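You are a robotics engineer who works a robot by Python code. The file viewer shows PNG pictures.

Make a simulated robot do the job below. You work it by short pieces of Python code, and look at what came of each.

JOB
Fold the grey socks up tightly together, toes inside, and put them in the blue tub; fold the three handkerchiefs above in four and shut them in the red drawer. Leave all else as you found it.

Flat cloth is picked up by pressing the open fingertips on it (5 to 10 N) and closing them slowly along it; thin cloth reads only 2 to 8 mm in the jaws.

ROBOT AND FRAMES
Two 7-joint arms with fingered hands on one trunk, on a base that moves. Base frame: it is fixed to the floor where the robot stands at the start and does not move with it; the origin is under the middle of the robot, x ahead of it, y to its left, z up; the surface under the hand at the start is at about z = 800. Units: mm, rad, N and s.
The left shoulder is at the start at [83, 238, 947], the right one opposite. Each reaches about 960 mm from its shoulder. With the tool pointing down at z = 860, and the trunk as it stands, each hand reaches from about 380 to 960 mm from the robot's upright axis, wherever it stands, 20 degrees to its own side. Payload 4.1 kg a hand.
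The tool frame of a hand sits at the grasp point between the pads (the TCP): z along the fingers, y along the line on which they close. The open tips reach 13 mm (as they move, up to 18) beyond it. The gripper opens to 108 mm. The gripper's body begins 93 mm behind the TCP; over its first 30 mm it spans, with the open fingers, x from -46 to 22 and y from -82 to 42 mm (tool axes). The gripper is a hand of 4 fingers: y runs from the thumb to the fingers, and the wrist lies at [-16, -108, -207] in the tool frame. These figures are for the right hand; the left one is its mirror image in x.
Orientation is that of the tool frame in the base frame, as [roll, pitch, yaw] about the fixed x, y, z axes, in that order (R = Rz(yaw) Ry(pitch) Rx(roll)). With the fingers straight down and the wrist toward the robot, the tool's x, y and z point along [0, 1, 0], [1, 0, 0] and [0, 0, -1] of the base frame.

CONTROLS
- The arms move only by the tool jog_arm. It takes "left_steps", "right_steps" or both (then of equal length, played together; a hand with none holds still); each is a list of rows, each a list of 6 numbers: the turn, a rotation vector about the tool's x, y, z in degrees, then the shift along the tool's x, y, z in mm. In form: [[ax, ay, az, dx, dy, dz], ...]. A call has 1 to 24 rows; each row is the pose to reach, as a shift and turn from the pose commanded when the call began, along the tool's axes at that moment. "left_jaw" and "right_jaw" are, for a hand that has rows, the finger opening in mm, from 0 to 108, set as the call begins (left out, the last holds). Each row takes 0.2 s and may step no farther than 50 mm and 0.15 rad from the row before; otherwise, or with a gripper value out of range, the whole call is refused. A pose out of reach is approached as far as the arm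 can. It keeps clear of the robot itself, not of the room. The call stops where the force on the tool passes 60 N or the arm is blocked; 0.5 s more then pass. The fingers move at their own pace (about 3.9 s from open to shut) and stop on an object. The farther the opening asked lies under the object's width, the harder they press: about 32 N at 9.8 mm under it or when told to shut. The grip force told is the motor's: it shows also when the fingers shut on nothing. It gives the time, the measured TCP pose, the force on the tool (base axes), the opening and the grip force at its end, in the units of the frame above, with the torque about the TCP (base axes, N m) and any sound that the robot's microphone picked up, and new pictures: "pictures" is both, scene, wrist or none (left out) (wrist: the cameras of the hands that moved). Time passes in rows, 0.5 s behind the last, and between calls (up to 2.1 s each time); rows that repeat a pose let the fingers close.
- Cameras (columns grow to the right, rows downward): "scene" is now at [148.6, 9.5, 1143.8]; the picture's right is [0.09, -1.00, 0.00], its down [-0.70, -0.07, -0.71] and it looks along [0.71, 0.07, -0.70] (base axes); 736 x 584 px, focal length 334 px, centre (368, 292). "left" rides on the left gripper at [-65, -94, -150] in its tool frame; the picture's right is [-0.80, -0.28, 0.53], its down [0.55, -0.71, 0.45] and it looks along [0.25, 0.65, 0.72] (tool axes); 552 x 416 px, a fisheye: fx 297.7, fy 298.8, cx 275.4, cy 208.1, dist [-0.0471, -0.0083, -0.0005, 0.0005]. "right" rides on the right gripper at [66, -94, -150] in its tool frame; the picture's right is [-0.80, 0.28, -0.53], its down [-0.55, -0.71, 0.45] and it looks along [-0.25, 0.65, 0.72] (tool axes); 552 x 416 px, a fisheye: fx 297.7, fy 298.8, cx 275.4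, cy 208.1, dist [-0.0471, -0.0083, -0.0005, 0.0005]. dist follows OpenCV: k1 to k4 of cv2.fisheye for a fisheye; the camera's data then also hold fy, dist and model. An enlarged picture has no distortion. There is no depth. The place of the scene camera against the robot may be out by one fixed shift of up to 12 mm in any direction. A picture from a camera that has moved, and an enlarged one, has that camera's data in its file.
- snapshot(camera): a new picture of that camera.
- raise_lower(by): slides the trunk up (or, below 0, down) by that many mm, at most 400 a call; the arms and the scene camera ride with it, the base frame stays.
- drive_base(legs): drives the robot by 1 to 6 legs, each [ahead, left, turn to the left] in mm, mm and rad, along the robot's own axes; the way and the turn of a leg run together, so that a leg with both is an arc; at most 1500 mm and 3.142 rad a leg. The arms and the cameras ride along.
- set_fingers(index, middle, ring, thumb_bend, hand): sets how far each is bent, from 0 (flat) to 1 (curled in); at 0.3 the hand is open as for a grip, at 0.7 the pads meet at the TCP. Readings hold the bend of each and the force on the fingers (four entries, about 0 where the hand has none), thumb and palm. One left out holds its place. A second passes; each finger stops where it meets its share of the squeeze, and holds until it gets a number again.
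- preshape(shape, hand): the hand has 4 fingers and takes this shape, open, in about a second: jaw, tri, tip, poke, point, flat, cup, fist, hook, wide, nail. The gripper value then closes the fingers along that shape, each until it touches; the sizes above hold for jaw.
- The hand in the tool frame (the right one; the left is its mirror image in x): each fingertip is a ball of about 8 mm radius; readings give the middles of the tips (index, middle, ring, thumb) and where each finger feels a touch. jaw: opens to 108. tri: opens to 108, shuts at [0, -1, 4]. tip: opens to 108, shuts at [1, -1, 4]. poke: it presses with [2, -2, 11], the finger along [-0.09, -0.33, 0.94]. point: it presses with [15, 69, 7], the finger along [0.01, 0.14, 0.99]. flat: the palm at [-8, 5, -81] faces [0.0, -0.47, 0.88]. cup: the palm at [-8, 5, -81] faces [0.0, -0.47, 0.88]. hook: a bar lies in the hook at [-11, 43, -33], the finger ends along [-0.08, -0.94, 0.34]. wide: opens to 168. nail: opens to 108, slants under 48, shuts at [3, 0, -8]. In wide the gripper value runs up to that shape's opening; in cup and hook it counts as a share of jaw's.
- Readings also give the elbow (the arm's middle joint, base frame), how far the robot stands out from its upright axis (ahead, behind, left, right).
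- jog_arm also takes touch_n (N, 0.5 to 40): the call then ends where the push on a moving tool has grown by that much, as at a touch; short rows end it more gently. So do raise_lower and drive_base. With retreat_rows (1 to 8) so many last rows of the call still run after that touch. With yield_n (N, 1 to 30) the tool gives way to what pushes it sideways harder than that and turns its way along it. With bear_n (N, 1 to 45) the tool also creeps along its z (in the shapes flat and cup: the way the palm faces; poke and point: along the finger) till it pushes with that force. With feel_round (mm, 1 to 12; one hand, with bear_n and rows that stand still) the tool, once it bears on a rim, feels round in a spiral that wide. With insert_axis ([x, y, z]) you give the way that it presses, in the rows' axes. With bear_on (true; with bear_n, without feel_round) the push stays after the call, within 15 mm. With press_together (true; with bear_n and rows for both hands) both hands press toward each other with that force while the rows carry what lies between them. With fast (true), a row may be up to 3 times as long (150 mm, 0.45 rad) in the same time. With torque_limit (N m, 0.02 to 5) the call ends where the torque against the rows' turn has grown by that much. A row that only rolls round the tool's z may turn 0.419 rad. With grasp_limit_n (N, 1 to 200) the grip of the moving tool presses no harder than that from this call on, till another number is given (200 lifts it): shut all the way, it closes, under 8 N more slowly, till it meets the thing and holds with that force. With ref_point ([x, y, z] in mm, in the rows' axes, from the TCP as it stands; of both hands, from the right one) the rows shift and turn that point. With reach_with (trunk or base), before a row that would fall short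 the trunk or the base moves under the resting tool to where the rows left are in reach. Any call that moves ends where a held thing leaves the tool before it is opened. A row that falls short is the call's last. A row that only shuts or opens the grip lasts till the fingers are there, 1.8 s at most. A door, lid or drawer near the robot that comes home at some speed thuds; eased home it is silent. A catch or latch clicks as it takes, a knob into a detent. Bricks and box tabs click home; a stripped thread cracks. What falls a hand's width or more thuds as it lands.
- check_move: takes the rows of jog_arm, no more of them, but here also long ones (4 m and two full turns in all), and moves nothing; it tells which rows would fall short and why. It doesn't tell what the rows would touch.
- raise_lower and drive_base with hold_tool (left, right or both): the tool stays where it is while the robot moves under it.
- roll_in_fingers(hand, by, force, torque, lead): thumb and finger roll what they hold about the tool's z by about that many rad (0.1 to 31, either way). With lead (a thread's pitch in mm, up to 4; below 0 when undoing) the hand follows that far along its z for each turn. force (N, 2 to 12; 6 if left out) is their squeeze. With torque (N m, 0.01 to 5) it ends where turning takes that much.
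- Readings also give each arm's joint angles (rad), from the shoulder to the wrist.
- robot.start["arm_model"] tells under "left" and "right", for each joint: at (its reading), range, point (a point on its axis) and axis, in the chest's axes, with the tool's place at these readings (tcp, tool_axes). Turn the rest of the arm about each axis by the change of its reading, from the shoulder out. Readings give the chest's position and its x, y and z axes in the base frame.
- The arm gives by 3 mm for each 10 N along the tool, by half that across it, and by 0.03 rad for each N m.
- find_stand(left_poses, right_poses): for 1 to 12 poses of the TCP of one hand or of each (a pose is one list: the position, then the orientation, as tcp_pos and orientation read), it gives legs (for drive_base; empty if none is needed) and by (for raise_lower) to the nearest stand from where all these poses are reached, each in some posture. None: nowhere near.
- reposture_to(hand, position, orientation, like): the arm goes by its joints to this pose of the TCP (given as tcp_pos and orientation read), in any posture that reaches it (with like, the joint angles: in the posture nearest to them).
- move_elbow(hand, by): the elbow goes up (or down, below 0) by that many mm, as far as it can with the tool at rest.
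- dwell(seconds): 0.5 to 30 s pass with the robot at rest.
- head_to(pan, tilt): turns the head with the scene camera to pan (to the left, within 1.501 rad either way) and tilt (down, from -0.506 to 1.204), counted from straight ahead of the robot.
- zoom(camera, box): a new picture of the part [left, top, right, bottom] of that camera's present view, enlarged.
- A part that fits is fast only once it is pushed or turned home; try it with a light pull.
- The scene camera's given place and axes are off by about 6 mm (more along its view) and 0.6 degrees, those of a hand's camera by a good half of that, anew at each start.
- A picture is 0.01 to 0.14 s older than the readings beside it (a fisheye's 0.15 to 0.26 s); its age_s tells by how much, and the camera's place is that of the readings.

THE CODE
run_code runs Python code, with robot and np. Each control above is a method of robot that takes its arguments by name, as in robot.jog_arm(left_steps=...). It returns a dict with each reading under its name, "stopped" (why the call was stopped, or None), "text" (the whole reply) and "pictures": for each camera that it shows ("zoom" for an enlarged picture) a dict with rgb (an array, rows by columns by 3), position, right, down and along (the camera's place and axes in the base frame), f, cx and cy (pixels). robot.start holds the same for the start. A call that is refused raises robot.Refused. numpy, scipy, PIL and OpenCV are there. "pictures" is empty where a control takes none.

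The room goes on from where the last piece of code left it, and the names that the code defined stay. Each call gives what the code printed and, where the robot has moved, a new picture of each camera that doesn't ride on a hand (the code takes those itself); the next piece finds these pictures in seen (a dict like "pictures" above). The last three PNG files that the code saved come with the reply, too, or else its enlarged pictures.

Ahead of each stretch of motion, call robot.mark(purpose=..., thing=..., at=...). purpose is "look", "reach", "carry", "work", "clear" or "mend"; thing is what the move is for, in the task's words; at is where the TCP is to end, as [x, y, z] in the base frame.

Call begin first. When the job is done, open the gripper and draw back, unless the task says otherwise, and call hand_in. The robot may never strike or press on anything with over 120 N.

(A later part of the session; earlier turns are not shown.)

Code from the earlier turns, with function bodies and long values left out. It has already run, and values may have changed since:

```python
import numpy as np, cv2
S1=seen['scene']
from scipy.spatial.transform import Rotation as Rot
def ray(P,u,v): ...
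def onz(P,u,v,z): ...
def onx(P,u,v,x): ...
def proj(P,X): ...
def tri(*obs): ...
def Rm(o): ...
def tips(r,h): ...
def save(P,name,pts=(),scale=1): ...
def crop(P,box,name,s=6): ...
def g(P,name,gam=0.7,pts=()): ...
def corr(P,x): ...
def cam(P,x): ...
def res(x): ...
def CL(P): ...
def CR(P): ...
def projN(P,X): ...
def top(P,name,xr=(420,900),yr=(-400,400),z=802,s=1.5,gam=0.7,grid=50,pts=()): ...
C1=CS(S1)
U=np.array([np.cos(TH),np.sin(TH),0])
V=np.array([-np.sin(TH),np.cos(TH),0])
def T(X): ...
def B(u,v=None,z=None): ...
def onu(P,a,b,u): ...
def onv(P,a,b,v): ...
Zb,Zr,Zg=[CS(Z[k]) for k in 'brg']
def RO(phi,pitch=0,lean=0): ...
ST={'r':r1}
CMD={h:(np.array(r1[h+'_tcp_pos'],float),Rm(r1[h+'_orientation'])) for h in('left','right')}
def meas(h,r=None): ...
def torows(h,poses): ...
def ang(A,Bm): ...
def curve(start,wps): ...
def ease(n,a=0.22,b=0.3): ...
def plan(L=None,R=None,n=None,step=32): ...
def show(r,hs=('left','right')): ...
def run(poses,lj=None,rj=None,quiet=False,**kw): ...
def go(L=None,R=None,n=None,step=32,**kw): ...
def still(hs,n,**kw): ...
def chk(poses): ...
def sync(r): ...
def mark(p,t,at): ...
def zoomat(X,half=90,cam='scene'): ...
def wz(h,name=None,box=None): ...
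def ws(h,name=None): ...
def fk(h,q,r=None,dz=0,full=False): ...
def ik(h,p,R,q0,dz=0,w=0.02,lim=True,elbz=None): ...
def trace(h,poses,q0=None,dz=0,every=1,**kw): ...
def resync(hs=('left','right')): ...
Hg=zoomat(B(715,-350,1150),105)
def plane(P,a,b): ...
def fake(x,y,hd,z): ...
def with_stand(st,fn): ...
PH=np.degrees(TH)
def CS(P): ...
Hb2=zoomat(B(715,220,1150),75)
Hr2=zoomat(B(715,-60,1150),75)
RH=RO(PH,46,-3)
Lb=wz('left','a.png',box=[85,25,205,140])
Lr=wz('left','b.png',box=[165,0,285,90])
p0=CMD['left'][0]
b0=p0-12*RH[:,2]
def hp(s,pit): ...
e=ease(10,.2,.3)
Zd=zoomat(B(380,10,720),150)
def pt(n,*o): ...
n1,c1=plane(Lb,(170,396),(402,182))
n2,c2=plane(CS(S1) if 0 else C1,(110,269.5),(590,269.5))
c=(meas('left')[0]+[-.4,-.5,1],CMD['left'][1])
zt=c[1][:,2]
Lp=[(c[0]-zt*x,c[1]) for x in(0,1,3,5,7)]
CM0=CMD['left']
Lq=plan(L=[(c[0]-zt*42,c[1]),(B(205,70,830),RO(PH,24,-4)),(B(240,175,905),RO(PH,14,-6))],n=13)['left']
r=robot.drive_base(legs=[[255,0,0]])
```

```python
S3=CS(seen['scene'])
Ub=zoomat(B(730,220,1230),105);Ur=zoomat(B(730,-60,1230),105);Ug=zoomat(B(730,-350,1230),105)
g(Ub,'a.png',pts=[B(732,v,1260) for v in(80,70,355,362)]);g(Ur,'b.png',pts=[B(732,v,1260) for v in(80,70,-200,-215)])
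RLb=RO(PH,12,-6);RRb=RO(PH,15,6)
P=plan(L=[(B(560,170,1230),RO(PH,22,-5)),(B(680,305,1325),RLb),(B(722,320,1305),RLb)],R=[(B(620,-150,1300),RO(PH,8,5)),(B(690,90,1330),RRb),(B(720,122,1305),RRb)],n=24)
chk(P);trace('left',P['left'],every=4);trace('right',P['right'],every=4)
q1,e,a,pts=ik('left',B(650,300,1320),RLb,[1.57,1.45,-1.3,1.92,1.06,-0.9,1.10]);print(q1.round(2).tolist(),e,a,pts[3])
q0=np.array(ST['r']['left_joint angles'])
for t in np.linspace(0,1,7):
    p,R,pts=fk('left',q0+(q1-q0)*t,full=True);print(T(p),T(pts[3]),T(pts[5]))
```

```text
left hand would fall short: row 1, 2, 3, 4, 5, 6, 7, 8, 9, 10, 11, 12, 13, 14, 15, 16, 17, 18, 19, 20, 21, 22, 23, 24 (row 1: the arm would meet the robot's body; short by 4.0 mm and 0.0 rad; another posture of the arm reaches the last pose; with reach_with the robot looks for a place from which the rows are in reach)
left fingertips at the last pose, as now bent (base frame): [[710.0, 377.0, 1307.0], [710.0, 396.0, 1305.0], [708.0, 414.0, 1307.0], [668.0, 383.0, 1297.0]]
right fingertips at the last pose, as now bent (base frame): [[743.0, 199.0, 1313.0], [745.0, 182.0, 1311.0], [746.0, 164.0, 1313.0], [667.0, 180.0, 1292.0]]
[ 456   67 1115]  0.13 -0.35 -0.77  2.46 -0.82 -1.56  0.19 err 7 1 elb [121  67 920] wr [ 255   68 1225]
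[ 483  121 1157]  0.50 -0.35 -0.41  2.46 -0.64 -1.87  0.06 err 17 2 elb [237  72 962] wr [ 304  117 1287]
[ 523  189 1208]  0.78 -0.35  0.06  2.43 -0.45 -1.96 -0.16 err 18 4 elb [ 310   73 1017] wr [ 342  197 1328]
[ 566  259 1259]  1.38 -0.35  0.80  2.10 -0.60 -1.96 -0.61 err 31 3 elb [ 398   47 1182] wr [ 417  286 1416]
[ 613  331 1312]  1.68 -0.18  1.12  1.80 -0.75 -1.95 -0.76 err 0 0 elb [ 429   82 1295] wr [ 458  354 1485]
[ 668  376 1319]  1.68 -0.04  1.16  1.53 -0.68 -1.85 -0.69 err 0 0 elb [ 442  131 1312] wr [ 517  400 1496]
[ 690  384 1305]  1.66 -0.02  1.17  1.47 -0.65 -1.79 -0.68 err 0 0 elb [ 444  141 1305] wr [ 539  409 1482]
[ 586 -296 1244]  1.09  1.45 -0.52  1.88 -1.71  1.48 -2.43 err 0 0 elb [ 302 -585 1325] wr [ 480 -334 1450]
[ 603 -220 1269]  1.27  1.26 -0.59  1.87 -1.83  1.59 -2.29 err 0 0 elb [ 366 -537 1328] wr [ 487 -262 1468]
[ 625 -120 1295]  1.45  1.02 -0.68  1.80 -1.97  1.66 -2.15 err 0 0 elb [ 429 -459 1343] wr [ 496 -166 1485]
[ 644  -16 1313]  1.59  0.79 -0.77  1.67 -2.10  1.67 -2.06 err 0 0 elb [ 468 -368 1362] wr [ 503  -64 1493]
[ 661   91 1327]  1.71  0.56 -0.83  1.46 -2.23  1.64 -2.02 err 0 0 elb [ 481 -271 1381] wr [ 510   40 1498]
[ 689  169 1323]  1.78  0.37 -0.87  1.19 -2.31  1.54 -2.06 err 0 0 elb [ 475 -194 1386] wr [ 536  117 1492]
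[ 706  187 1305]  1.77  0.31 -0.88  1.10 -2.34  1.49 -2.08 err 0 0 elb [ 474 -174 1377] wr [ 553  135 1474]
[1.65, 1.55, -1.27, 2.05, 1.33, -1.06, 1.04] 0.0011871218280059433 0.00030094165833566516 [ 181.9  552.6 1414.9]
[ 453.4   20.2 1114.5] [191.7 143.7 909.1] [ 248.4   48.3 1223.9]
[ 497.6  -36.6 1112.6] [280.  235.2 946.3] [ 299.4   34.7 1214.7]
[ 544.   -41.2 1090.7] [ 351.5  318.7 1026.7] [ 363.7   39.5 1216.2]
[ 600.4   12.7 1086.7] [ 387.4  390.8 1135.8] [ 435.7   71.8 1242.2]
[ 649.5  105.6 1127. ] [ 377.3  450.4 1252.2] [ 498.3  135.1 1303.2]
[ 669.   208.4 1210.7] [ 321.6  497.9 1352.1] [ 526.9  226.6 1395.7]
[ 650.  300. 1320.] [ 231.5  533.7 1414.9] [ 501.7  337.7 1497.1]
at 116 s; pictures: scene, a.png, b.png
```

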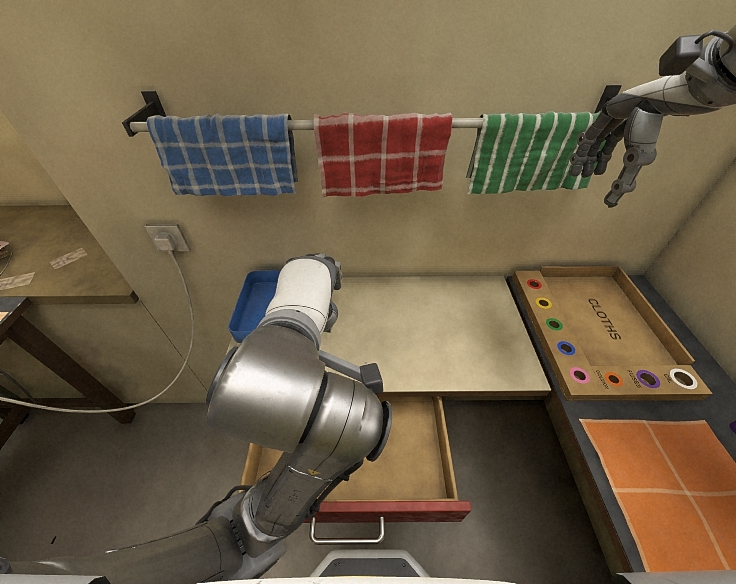

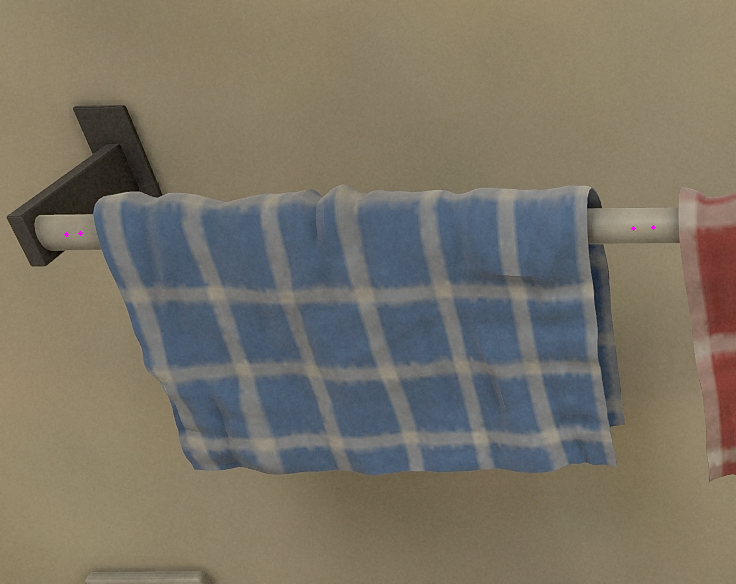

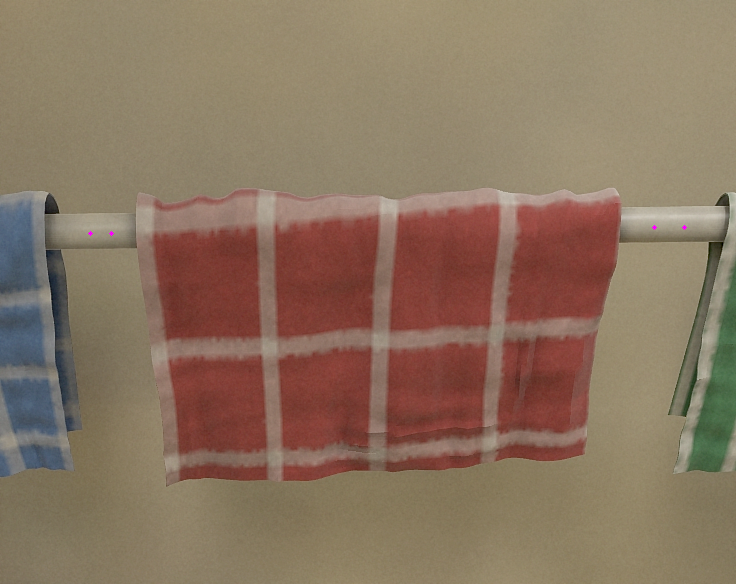

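```python
tgt=B(620,305,1325)
q1,e,a,pts=ik('left',tgt,RLb,[1.6,1.5,-1.3,2.05,1.2,-1.0,1.10]);print(q1.round(2).tolist(),e,a,pts[3])
mark('reach','blue handkerchief',tgt)
r=robot.reposture_to(hand='left',position=[float(x) for x in tgt],orientation=[float(x) for x in Rot.from_matrix(RLb).as_euler('xyz')],like=[float(x) for x in q1]);sync(r);show(r)
def chk(poses):
    n=len(next(iter(poses.values())));idx=np.unique(np.linspace(0,n-1,min(n,24)).round().astype(int))
    c=robot.check_move(**{h+'_steps':torows(h,[P[i] for i in idx]) for h,P in poses.items()})
    ok='fall short' not in c['text']
    print('reach ok' if ok else c['text'].split('\n')[0:2]);return ok
RAIL=(734.5,1260.5)
def over(v,R,dist): return B(RAIL[0],v,RAIL[1])-dist*R[:,2]
P=plan(L=[(over(320,RLb,75)-U*25,RLb),(over(320,RLb,34),RLb)],R=[(B(620,-150,1310),RO(PH,8,5)),(over(100,RRb,80)-U*25,RRb),(over(121,RRb,34),RRb)],n=22)
chk(P)
```

```text
[1.66, 1.63, -1.26, 2.13, 1.36, -1.08, 1.05] 0.0008707662997754344 0.00016971887355171321 [ 154.9  559.5 1417.9]
t 120.4 stopped: None
left tcp [589.6, 360.7, 1325.0] F [-0.6, 0.3, -2.6] open 28.9 grip 0.0 ff [0.1, 0.0, 0.0, 0.0, 0.1, 0.0] elb [151.0, 562.0, 1421.0] 
   q [1.707, 1.635, -1.297, 2.143, 1.361, -1.07, 1.063]
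right tcp [583.5, -300.7, 1243.4] F [-0.6, -2.6, 2.2] open 64.9 grip 0.0 ff [0.0, 0.0, 0.0, 0.1, 0.0, 0.0] elb [291.0, -588.0, 1328.0] 
   q [1.068, 1.478, -0.506, 1.895, -1.695, 1.47, -2.438]
reach ok
at 120 s; pictures: scene
```

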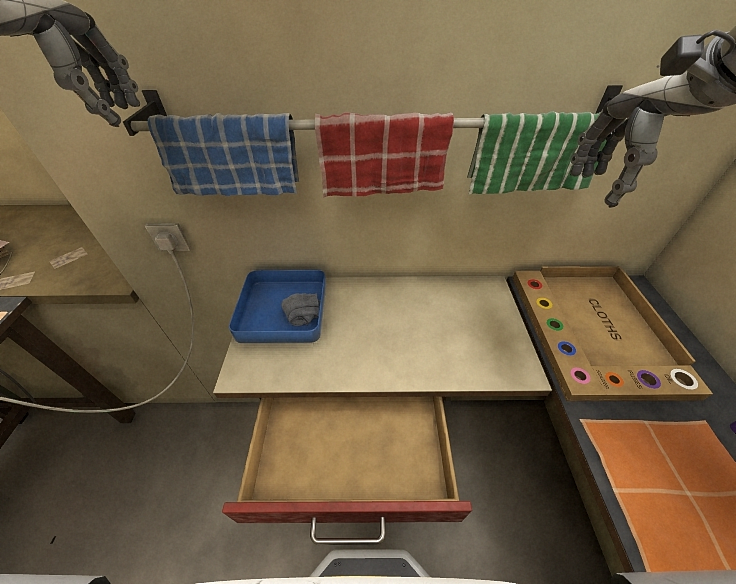

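```python
Zsock=zoomat([685,205,830],40);g(Zsock,'c.png')
mark('reach','blue handkerchief',over(320,RLb,34))
r=run(P,lj=38,rj=38);resync()
def railpts(vs): return [B(RAIL[0],v,RAIL[1]) for v in vs]
ZL=wz('left');g(ZL,'a.png',pts=railpts([90,80,70,60]));ZR=wz('right');g(ZR,'b.png',pts=railpts([95,85,75,360,370]))
```

```text
t 126.0 stopped: None
left tcp [695.3, 387.8, 1293.2] F [-1.5, -0.3, -1.9] open 37.7 grip 0.0 ff [0.0, 0.0, 0.0, 0.0, 0.1, 0.0] elb [229.0, 540.0, 1403.0] 
   q [1.62, 1.426, -1.318, 1.815, 1.319, -0.983, 0.93]
right tcp [711.8, 182.1, 1292.6] F [-1.4, -0.7, 2.4] open 36.0 grip 0.1 ff [0.0, 0.0, 0.0, 0.1, 0.0, 0.0] elb [477.0, -184.0, 1373.0] 
   q [1.752, 0.346, -0.899, 1.145, -2.33, 1.484, -2.063]
  * left joints allow a turn about the tool's z of [1.92, -2.443]
  * right joints allow a turn about the tool's z of [1.047, -0.698]
at 126 s; pictures: scene, c.png, a.png, b.png
```

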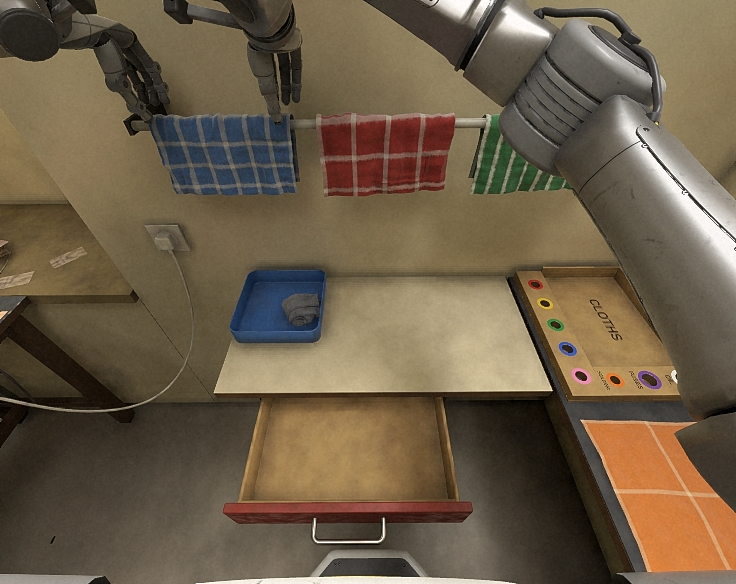

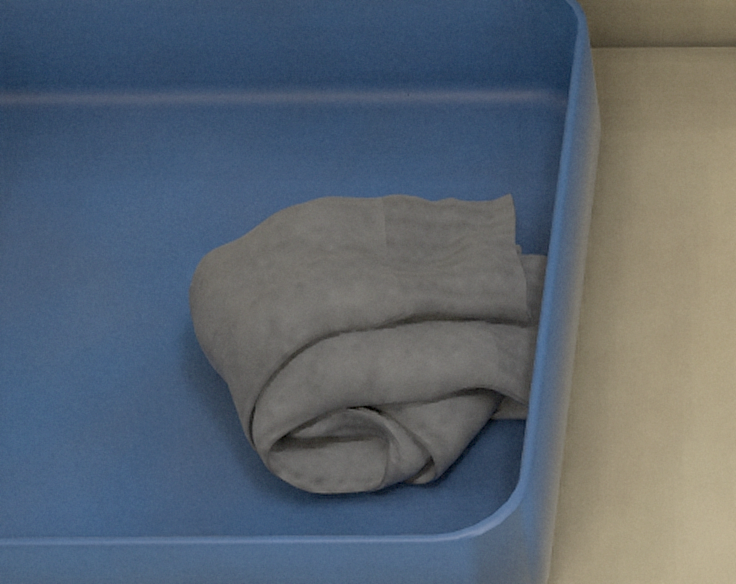

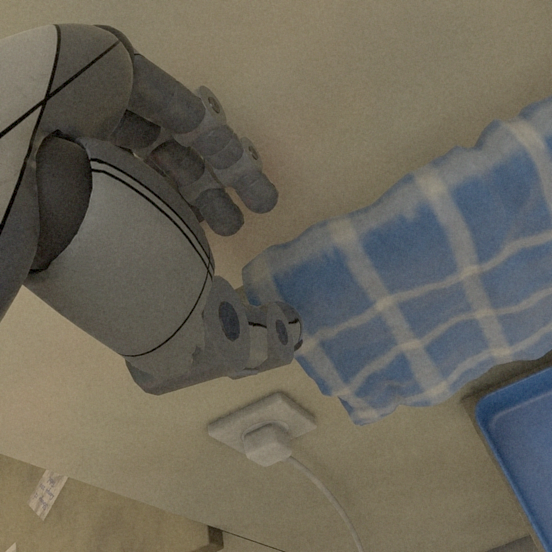

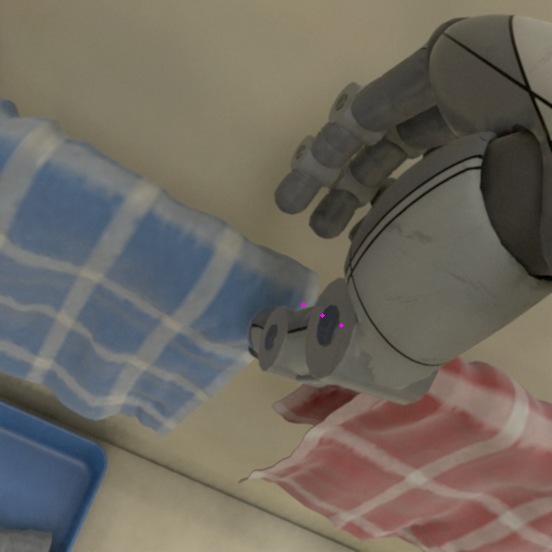

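```python
mark('reach','blue handkerchief',over(320,RLb,3))
r=go(L=[(over(319,RLb,3),RLb)],R=[(over(122,RRb,3),RRb)],n=5);resync()
r=still(['left','right'],6,lj=0,rj=0,grasp_limit_n=8)
def rel(r):
    for h in('left','right'):print(h,[(T(t)-[RAIL[0],0,RAIL[1]]).round(1).tolist() for t in tips(r,h)])
rel(r)
wz('left','a.png');wz('right','b.png');g(zoomat(B(730,220,1260),90),'c.png')
```

```text
t 127.4 stopped: None
left tcp [701.8, 384.2, 1262.6] F [-2.2, 2.3, -2.3] open 37.7 grip 0.1 ff [0.0, 0.0, 0.0, 0.0, 0.0, 0.1] elb [233.0, 541.0, 1394.0] 
   q [1.583, 1.415, -1.356, 1.833, 1.255, -0.929, 0.983]
right tcp [719.6, 187.6, 1262.9] F [-1.4, -1.5, 2.9] open 36.0 grip 0.0 ff [0.0, 0.1, 0.0, 0.1, 0.1, 0.0] elb [480.0, -181.0, 1358.0] 
   q [1.719, 0.33, -0.927, 1.141, -2.353, 1.445, -2.04]
  * left joints allow a turn about the tool's z of [1.92, -1.047]
  * right joints allow a turn about the tool's z of [1.047, -0.698]
t 130.7 stopped: None
left tcp [703.0, 384.5, 1262.9] F [4.7, 0.0, 1.2] open 10.2 grip 8.0 ff [1.5, 0.3, 0.8, 0.0, 0.5, 0.0] elb [233.0, 541.0, 1394.0] 
   q [1.583, 1.415, -1.356, 1.833, 1.253, -0.927, 0.981]
right tcp [720.7, 187.2, 1264.3] F [1.1, -1.8, 5.5] open 6.1 grip 7.9 ff [1.6, 0.2, 1.8, 0.0, 1.3, 0.1] elb [479.0, -182.0, 1359.0] 
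   q [1.721, 0.332, -0.925, 1.143, -2.353, 1.447, -2.042]
  * left_mean force [1.85, 1.81, -0.43]
  * left_touch [[-9.0, 8.5, 4.8], [9.9, 7.4, 4.1], [28.0, 7.5, 0.1], [-0.1, -7.8, 2.7]]
  * right_mean force [0.54, -1.7, 4.78]
  * right_touch [[9.1, 8.0, 5.2], None, [-27.1, 8.0, 0.9], [0.6, -8.1, 4.4]]
  * left joints allow a turn about the tool's z of [1.92, -1.047]
  * right joints allow a turn about the tool's z of [1.047, -0.698]
left [[15.1, 309.1, 0.8], [16.9, 328.7, -0.7], [15.2, 346.7, 1.5], [-14.3, 318.8, -4.0]]
right [[15.4, 130.3, 3.2], [17.2, 112.2, 0.5], [13.3, 93.7, 4.1], [-13.9, 120.5, -3.1]]
at 131 s; pictures: scene, a.png, b.png, c.png
```

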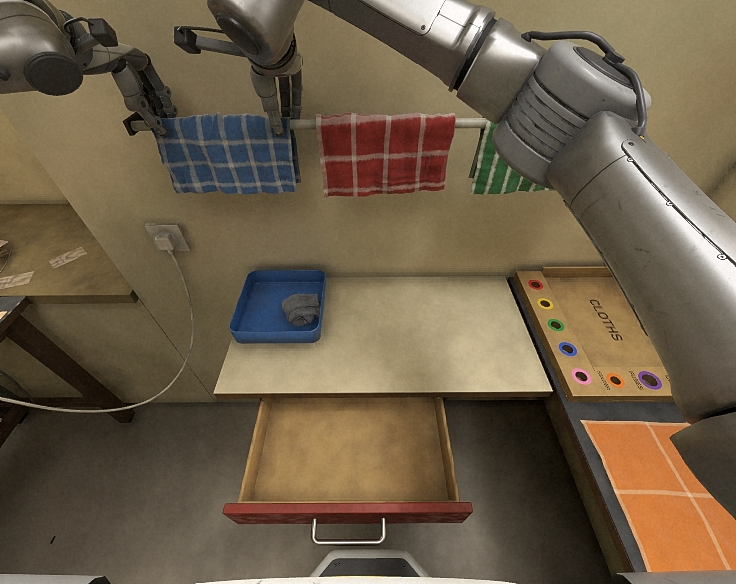

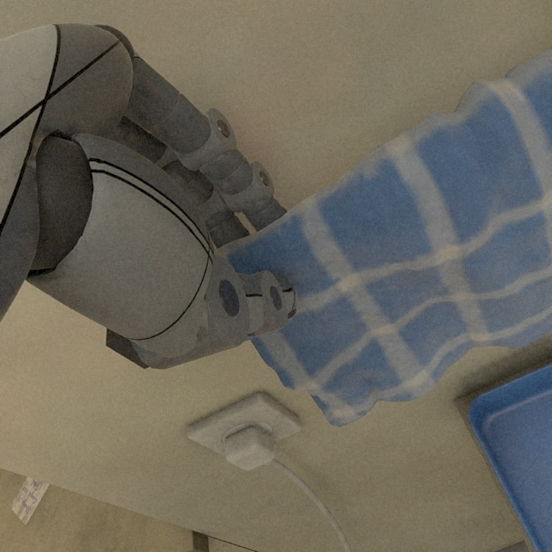

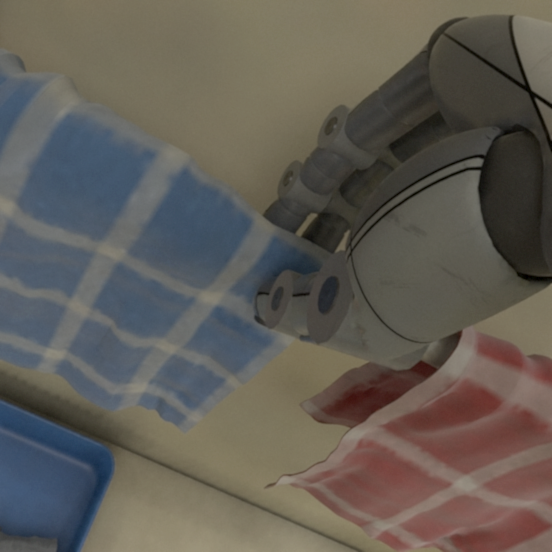

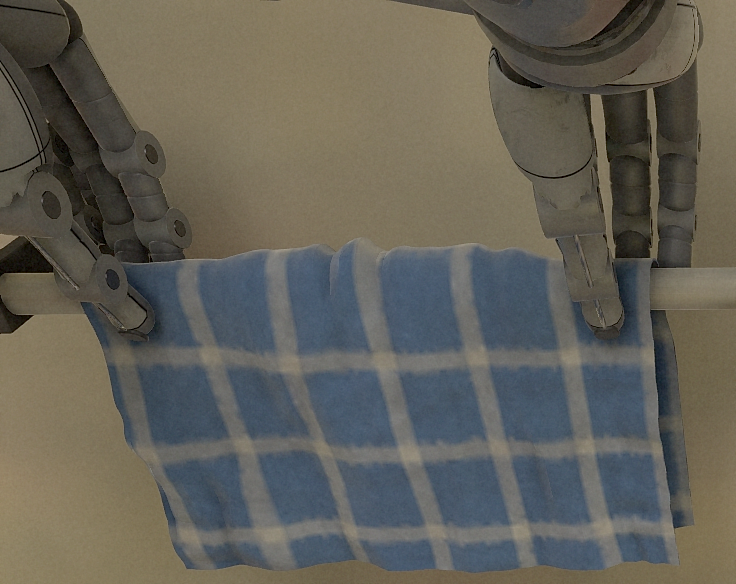

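```python
mark('work','blue handkerchief: pinch the fold up off the rail',over(320,RLb,24))
ds=[3+21*(i+1)/16 for i in range(16)]+[24]*2
r=run({'left':[(over(319,RLb,x),RLb) for x in ds],'right':[(over(122,RRb,x),RRb) for x in ds]},lj=0,rj=0,grasp_limit_n=8)
rel(r)
wz('left','a.png');wz('right','b.png');g(zoomat(B(730,220,1260),90),'c.png')
```

```text
t 135.4 stopped: None
left tcp [696.8, 386.8, 1283.5] F [0.3, 0.7, -3.7] open 2.7 grip 7.7 ff [0.0, 0.0, 0.0, 0.0, 0.0, 0.2] elb [229.0, 541.0, 1401.0] 
   q [1.611, 1.424, -1.337, 1.824, 1.299, -0.963, 0.949]
right tcp [714.3, 184.7, 1283.2] F [-1.4, -1.6, 0.7] open 1.4 grip 7.9 ff [0.0, 0.1, 0.0, 0.0, 0.0, 0.1] elb [478.0, -183.0, 1370.0] 
   q [1.745, 0.344, -0.918, 1.147, -2.334, 1.466, -2.049]
  * left_mean force [0.23, 0.69, -3.73]
  * right_mean force [-1.43, -1.82, 0.61]
  * left joints allow a turn about the tool's z of [1.92, -2.443]
  * right joints allow a turn about the tool's z of [1.047, -0.698]
left [[2.3, 312.8, 22.1], [1.9, 329.8, 18.8], [8.1, 349.8, 22.7], [-13.2, 320.5, 19.3]]
right [[1.9, 127.4, 21.8], [2.2, 109.1, 18.8], [4.8, 92.0, 23.3], [-11.7, 120.2, 19.9]]
at 135 s; pictures: scene, a.png, b.png, c.png
```

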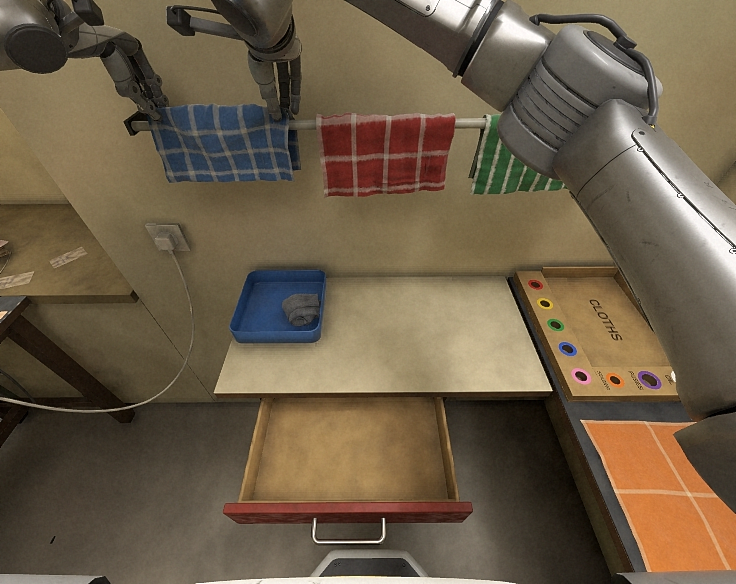

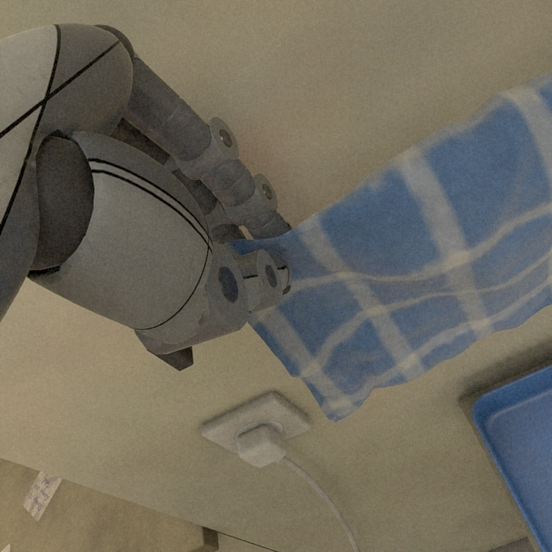

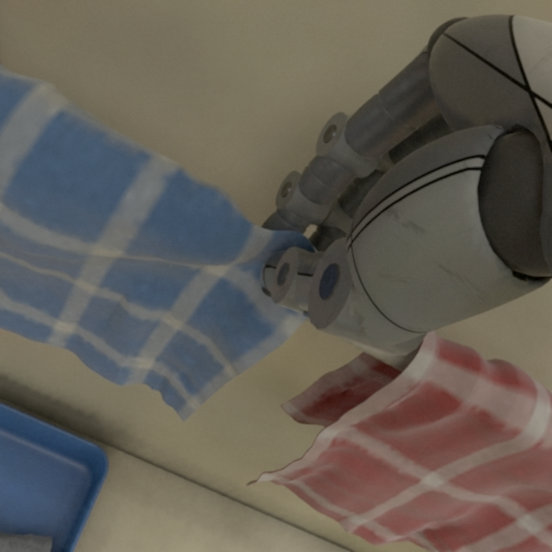

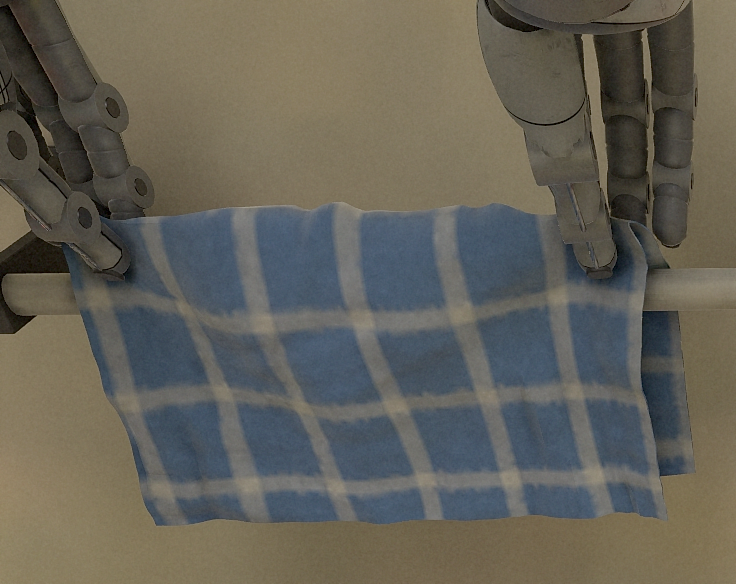

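```python
def pair(path,half,pl=None,pr=None):
    L=[];R=[]
    for i,(u,v,z,pit) in enumerate(path):
        L.append((B(u,v+half,z),RO(PH,pit,-6)));R.append((B(u,v-half,z),RO(PH,pit,6)))
    return L,R
half=(T(CMD['left'][0])[1]-T(CMD['right'][0])[1])/2;vc=(T(CMD['left'][0])[1]+T(CMD['right'][0])[1])/2;print(half,vc)
L,R=pair([(712,vc,1325,14),(665,vc,1362,16),(615,vc-25,1345,16),(620,40,1190,16),(655,-75,1040,16),(685,-90,965,16)],half)
P=plan(L,R,n=34)
trace('left',P['left'],every=8);trace('right',P['right'],every=8)
if chk(P):
    mark('carry','blue handkerchief to the table',L[-1][0])
    # split where the cloth has just left the rail
    r=run({h:p[:13] for h,p in P.items()} if 0 else plan(L[:3],R[:3],n=12),lj=0,rj=0,grasp_limit_n=20);resync()
    g(zoomat(B(620,200,1280),130),'a.png');ws('left','b.png');ws('right','c.png')
```

```text
101.00868311842368 220.5
[ 696  387 1288]  1.61  1.42 -1.34  1.81  1.30 -0.96  0.94 err 0 0 elb [ 233  542 1400] wr [ 544  411 1465]
[ 587  356 1348]  1.70  1.64 -1.26  2.16  1.32 -1.07  1.10 err 0 0 elb [ 150  565 1422] wr [ 424  379 1515]
[ 599  225 1223]  1.54  1.36 -1.36  2.36  0.83 -1.18  1.59 err 0 0 elb [ 253  538 1380] wr [ 436  248 1389]
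[ 636  103 1080]  1.37  0.92 -1.51  2.19  0.45 -1.33  1.83 err 0 0 elb [ 372  450 1281] wr [ 473  126 1246]
[680  73 968]  1.24  0.72 -1.60  1.89  0.26 -1.21  1.88 err 0 0 elb [ 393  404 1206] wr [ 517   96 1134]
[681  73 965]  1.24  0.72 -1.60  1.89  0.26 -1.20  1.88 err 0 0 elb [ 393  404 1204] wr [ 518   96 1131]
[ 714  185 1288]  1.75  0.34 -0.91  1.12 -2.33  1.46 -2.06 err 0 0 elb [ 479 -178 1371] wr [ 561  133 1458]
[ 606  155 1348]  1.82  0.45 -0.86  1.48 -2.23  1.72 -1.89 err 0 0 elb [ 473 -213 1412] wr [ 449  103 1515]
[ 618   24 1222]  1.51  0.75 -0.90  1.90 -2.28  1.63 -1.81 err 0 0 elb [ 478 -355 1326] wr [ 461  -28 1389]
[ 654  -98 1080]  1.17  1.01 -0.97  2.01 -2.44  1.29 -1.85 err 0 0 elb [ 420 -475 1248] wr [ 498 -150 1246]
[ 698 -128  968]  1.01  0.97 -1.04  1.83 -2.62  1.05 -1.87 err 0 0 elb [ 406 -480 1192] wr [ 542 -180 1134]
[ 700 -128  965]  1.01  0.97 -1.04  1.82 -2.62  1.04 -1.87 err 0 0 elb [ 406 -480 1191] wr [ 543 -180 1131]
reach ok
t 138.3 stopped: None
left tcp [585.3, 351.1, 1344.9] F [0.6, -0.1, -2.1] open 0.0 grip 20.5 ff [0.1, 0.0, 0.0, 0.0, 0.0, 0.0] elb [148.0, 563.0, 1423.0] 
   q [1.702, 1.644, -1.251, 2.185, 1.312, -1.082, 1.121]
right tcp [603.9, 149.4, 1344.6] F [0.5, 0.4, 3.2] open 0.0 grip 19.7 ff [0.0, 0.1, 0.0, 0.1, 0.0, 0.1] elb [472.0, -220.0, 1409.0] 
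   q [1.808, 0.459, -0.848, 1.511, -2.243, 1.745, -1.885]
  * left joints allow a turn about the tool's z of [3.665, -2.618]
  * right joints allow a turn about the tool's z of [1.396, -0.873]
at 139 s; pictures: scene, a.png, b.png, c.png
```

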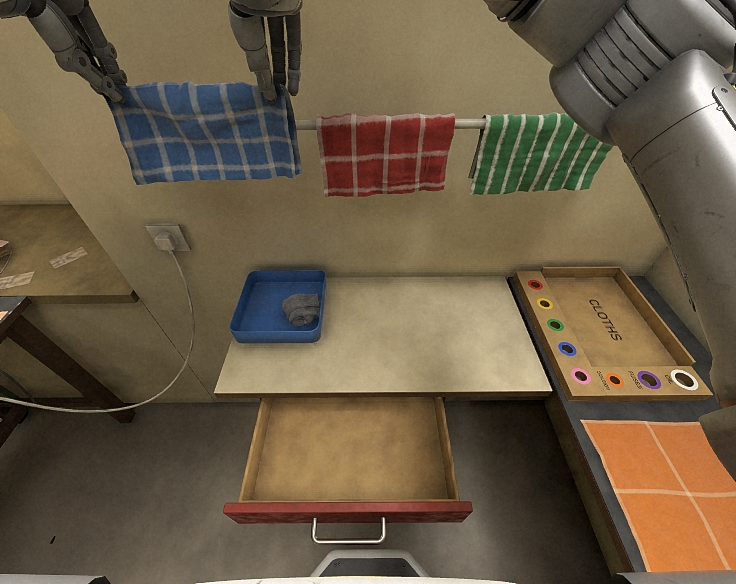

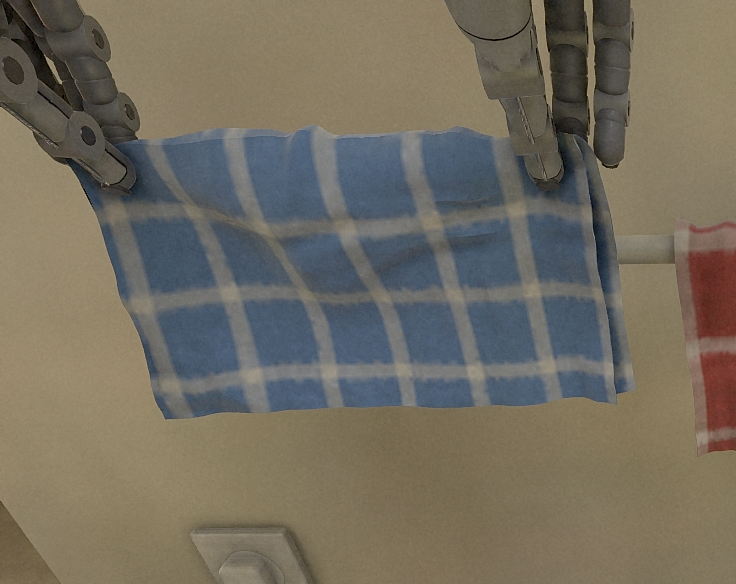

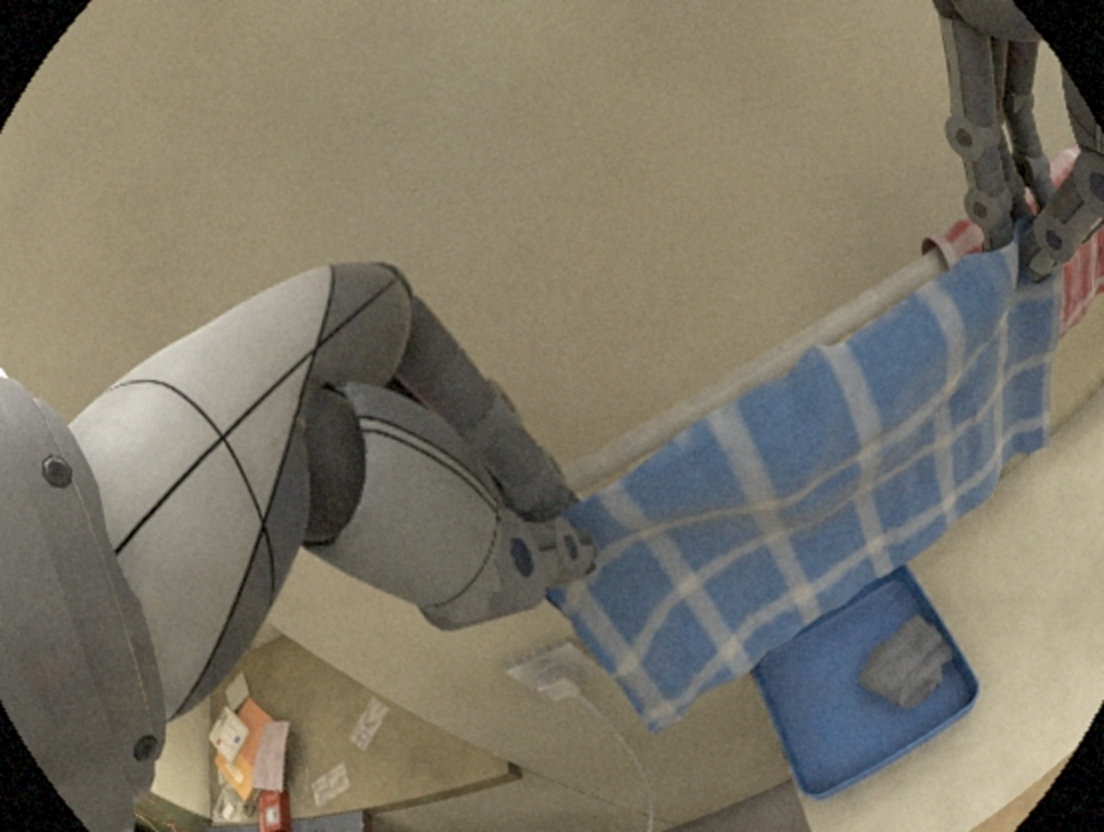

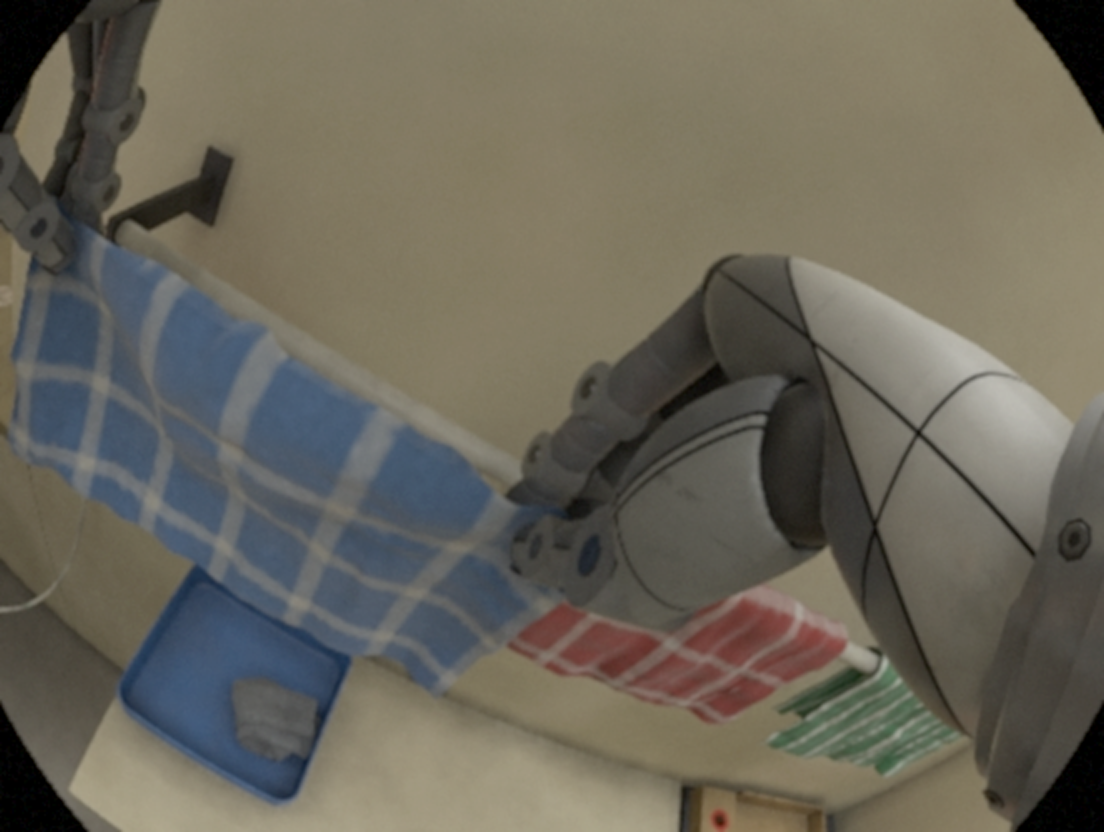

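```python
half=102
VC=-90
L,R=pair([(620,60,1205,16),(655,VC+15,1045,16),(688,VC,962,16)],half)
P1=plan(L,R,n=18)
ok=chk(P1)
if ok:
    r=run(P1);resync()
    L,R=pair([(672,VC,925,16),(610,VC,875,20),(555,VC,835,24),(528,VC,820,25)],half)
    P2=plan(L,R,n=14);trace('left',P2['left'],every=13);trace('right',P2['right'],every=13)
    if chk(P2):
        r=run(P2);resync()
Zs=zoomat(B(590,VC,805),130);g(Zs,'a.png');ws('left','b.png');ws('right','c.png');print([T(t) for t in tips(r,'left')])
```

```text
reach ok
t 143.2 stopped: None
left tcp [682.6, 71.8, 962.1] F [-1.3, -1.7, -1.3] open 0.0 grip 20.2 ff [0.0, 0.0, 0.0, 0.0, 0.0, 0.1] elb [392.0, 402.0, 1209.0] 
   q [1.251, 0.726, -1.611, 1.892, 0.267, -1.203, 1.89]
right tcp [701.4, -131.2, 961.4] F [-0.7, -1.2, 2.9] open 0.0 grip 19.9 ff [0.0, 0.0, 0.0, 0.1, 0.1, 0.1] elb [401.0, -483.0, 1185.0] 
   q [0.99, 0.965, -1.023, 1.826, -2.623, 1.051, -1.89]
  * left joints allow a turn about the tool's z of [6.283, -1.571]
  * right joints allow a turn about the tool's z of [6.109, -0.698]
[681  72 956]  1.24  0.72 -1.62  1.88  0.24 -1.19  1.90 err 0 0 elb [ 393  400 1202] wr [ 518   95 1122]
[525  60 820]  0.88  0.62 -1.83  1.95 -0.37 -1.48  2.13 err 0 0 elb [ 330  398 1068] wr [338  81 959]
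[ 700 -131  955]  0.98  0.95 -1.03  1.81 -2.64  1.04 -1.89 err 0 0 elb [ 403 -482 1179] wr [ 544 -183 1121]
[ 543 -143  820] -0.13  0.33 -0.11  2.02 -2.81  0.76 -2.95 err 15 6 elb [  79 -385  902] wr [ 374 -235  960]
['right hand would fall short: row 6, 7, 8, 9, 10, 11, 12, 13, 14 (row 6: joint 5 at its end (1 is at the shoulder); short by 7.0 mm and 0.017 rad; another posture of the arm reaches the last pose; with reach_with the robot looks for a place from which the rows are in reach)', 'left fingertips at the last pose, as now bent (base frame): [[535.0, 59.0, 820.0], [529.0, 71.0, 817.0], [533.0, 90.0, 823.0], [520.0, 60.0, 816.0]]']
[array([695.9,   6.4, 959.1]), array([690.2,  18. , 958. ]), array([696.9,  37.2, 962.6]), array([680.2,   8.4, 958.3])]
at 144 s; pictures: scene, a.png, b.png, c.png
```

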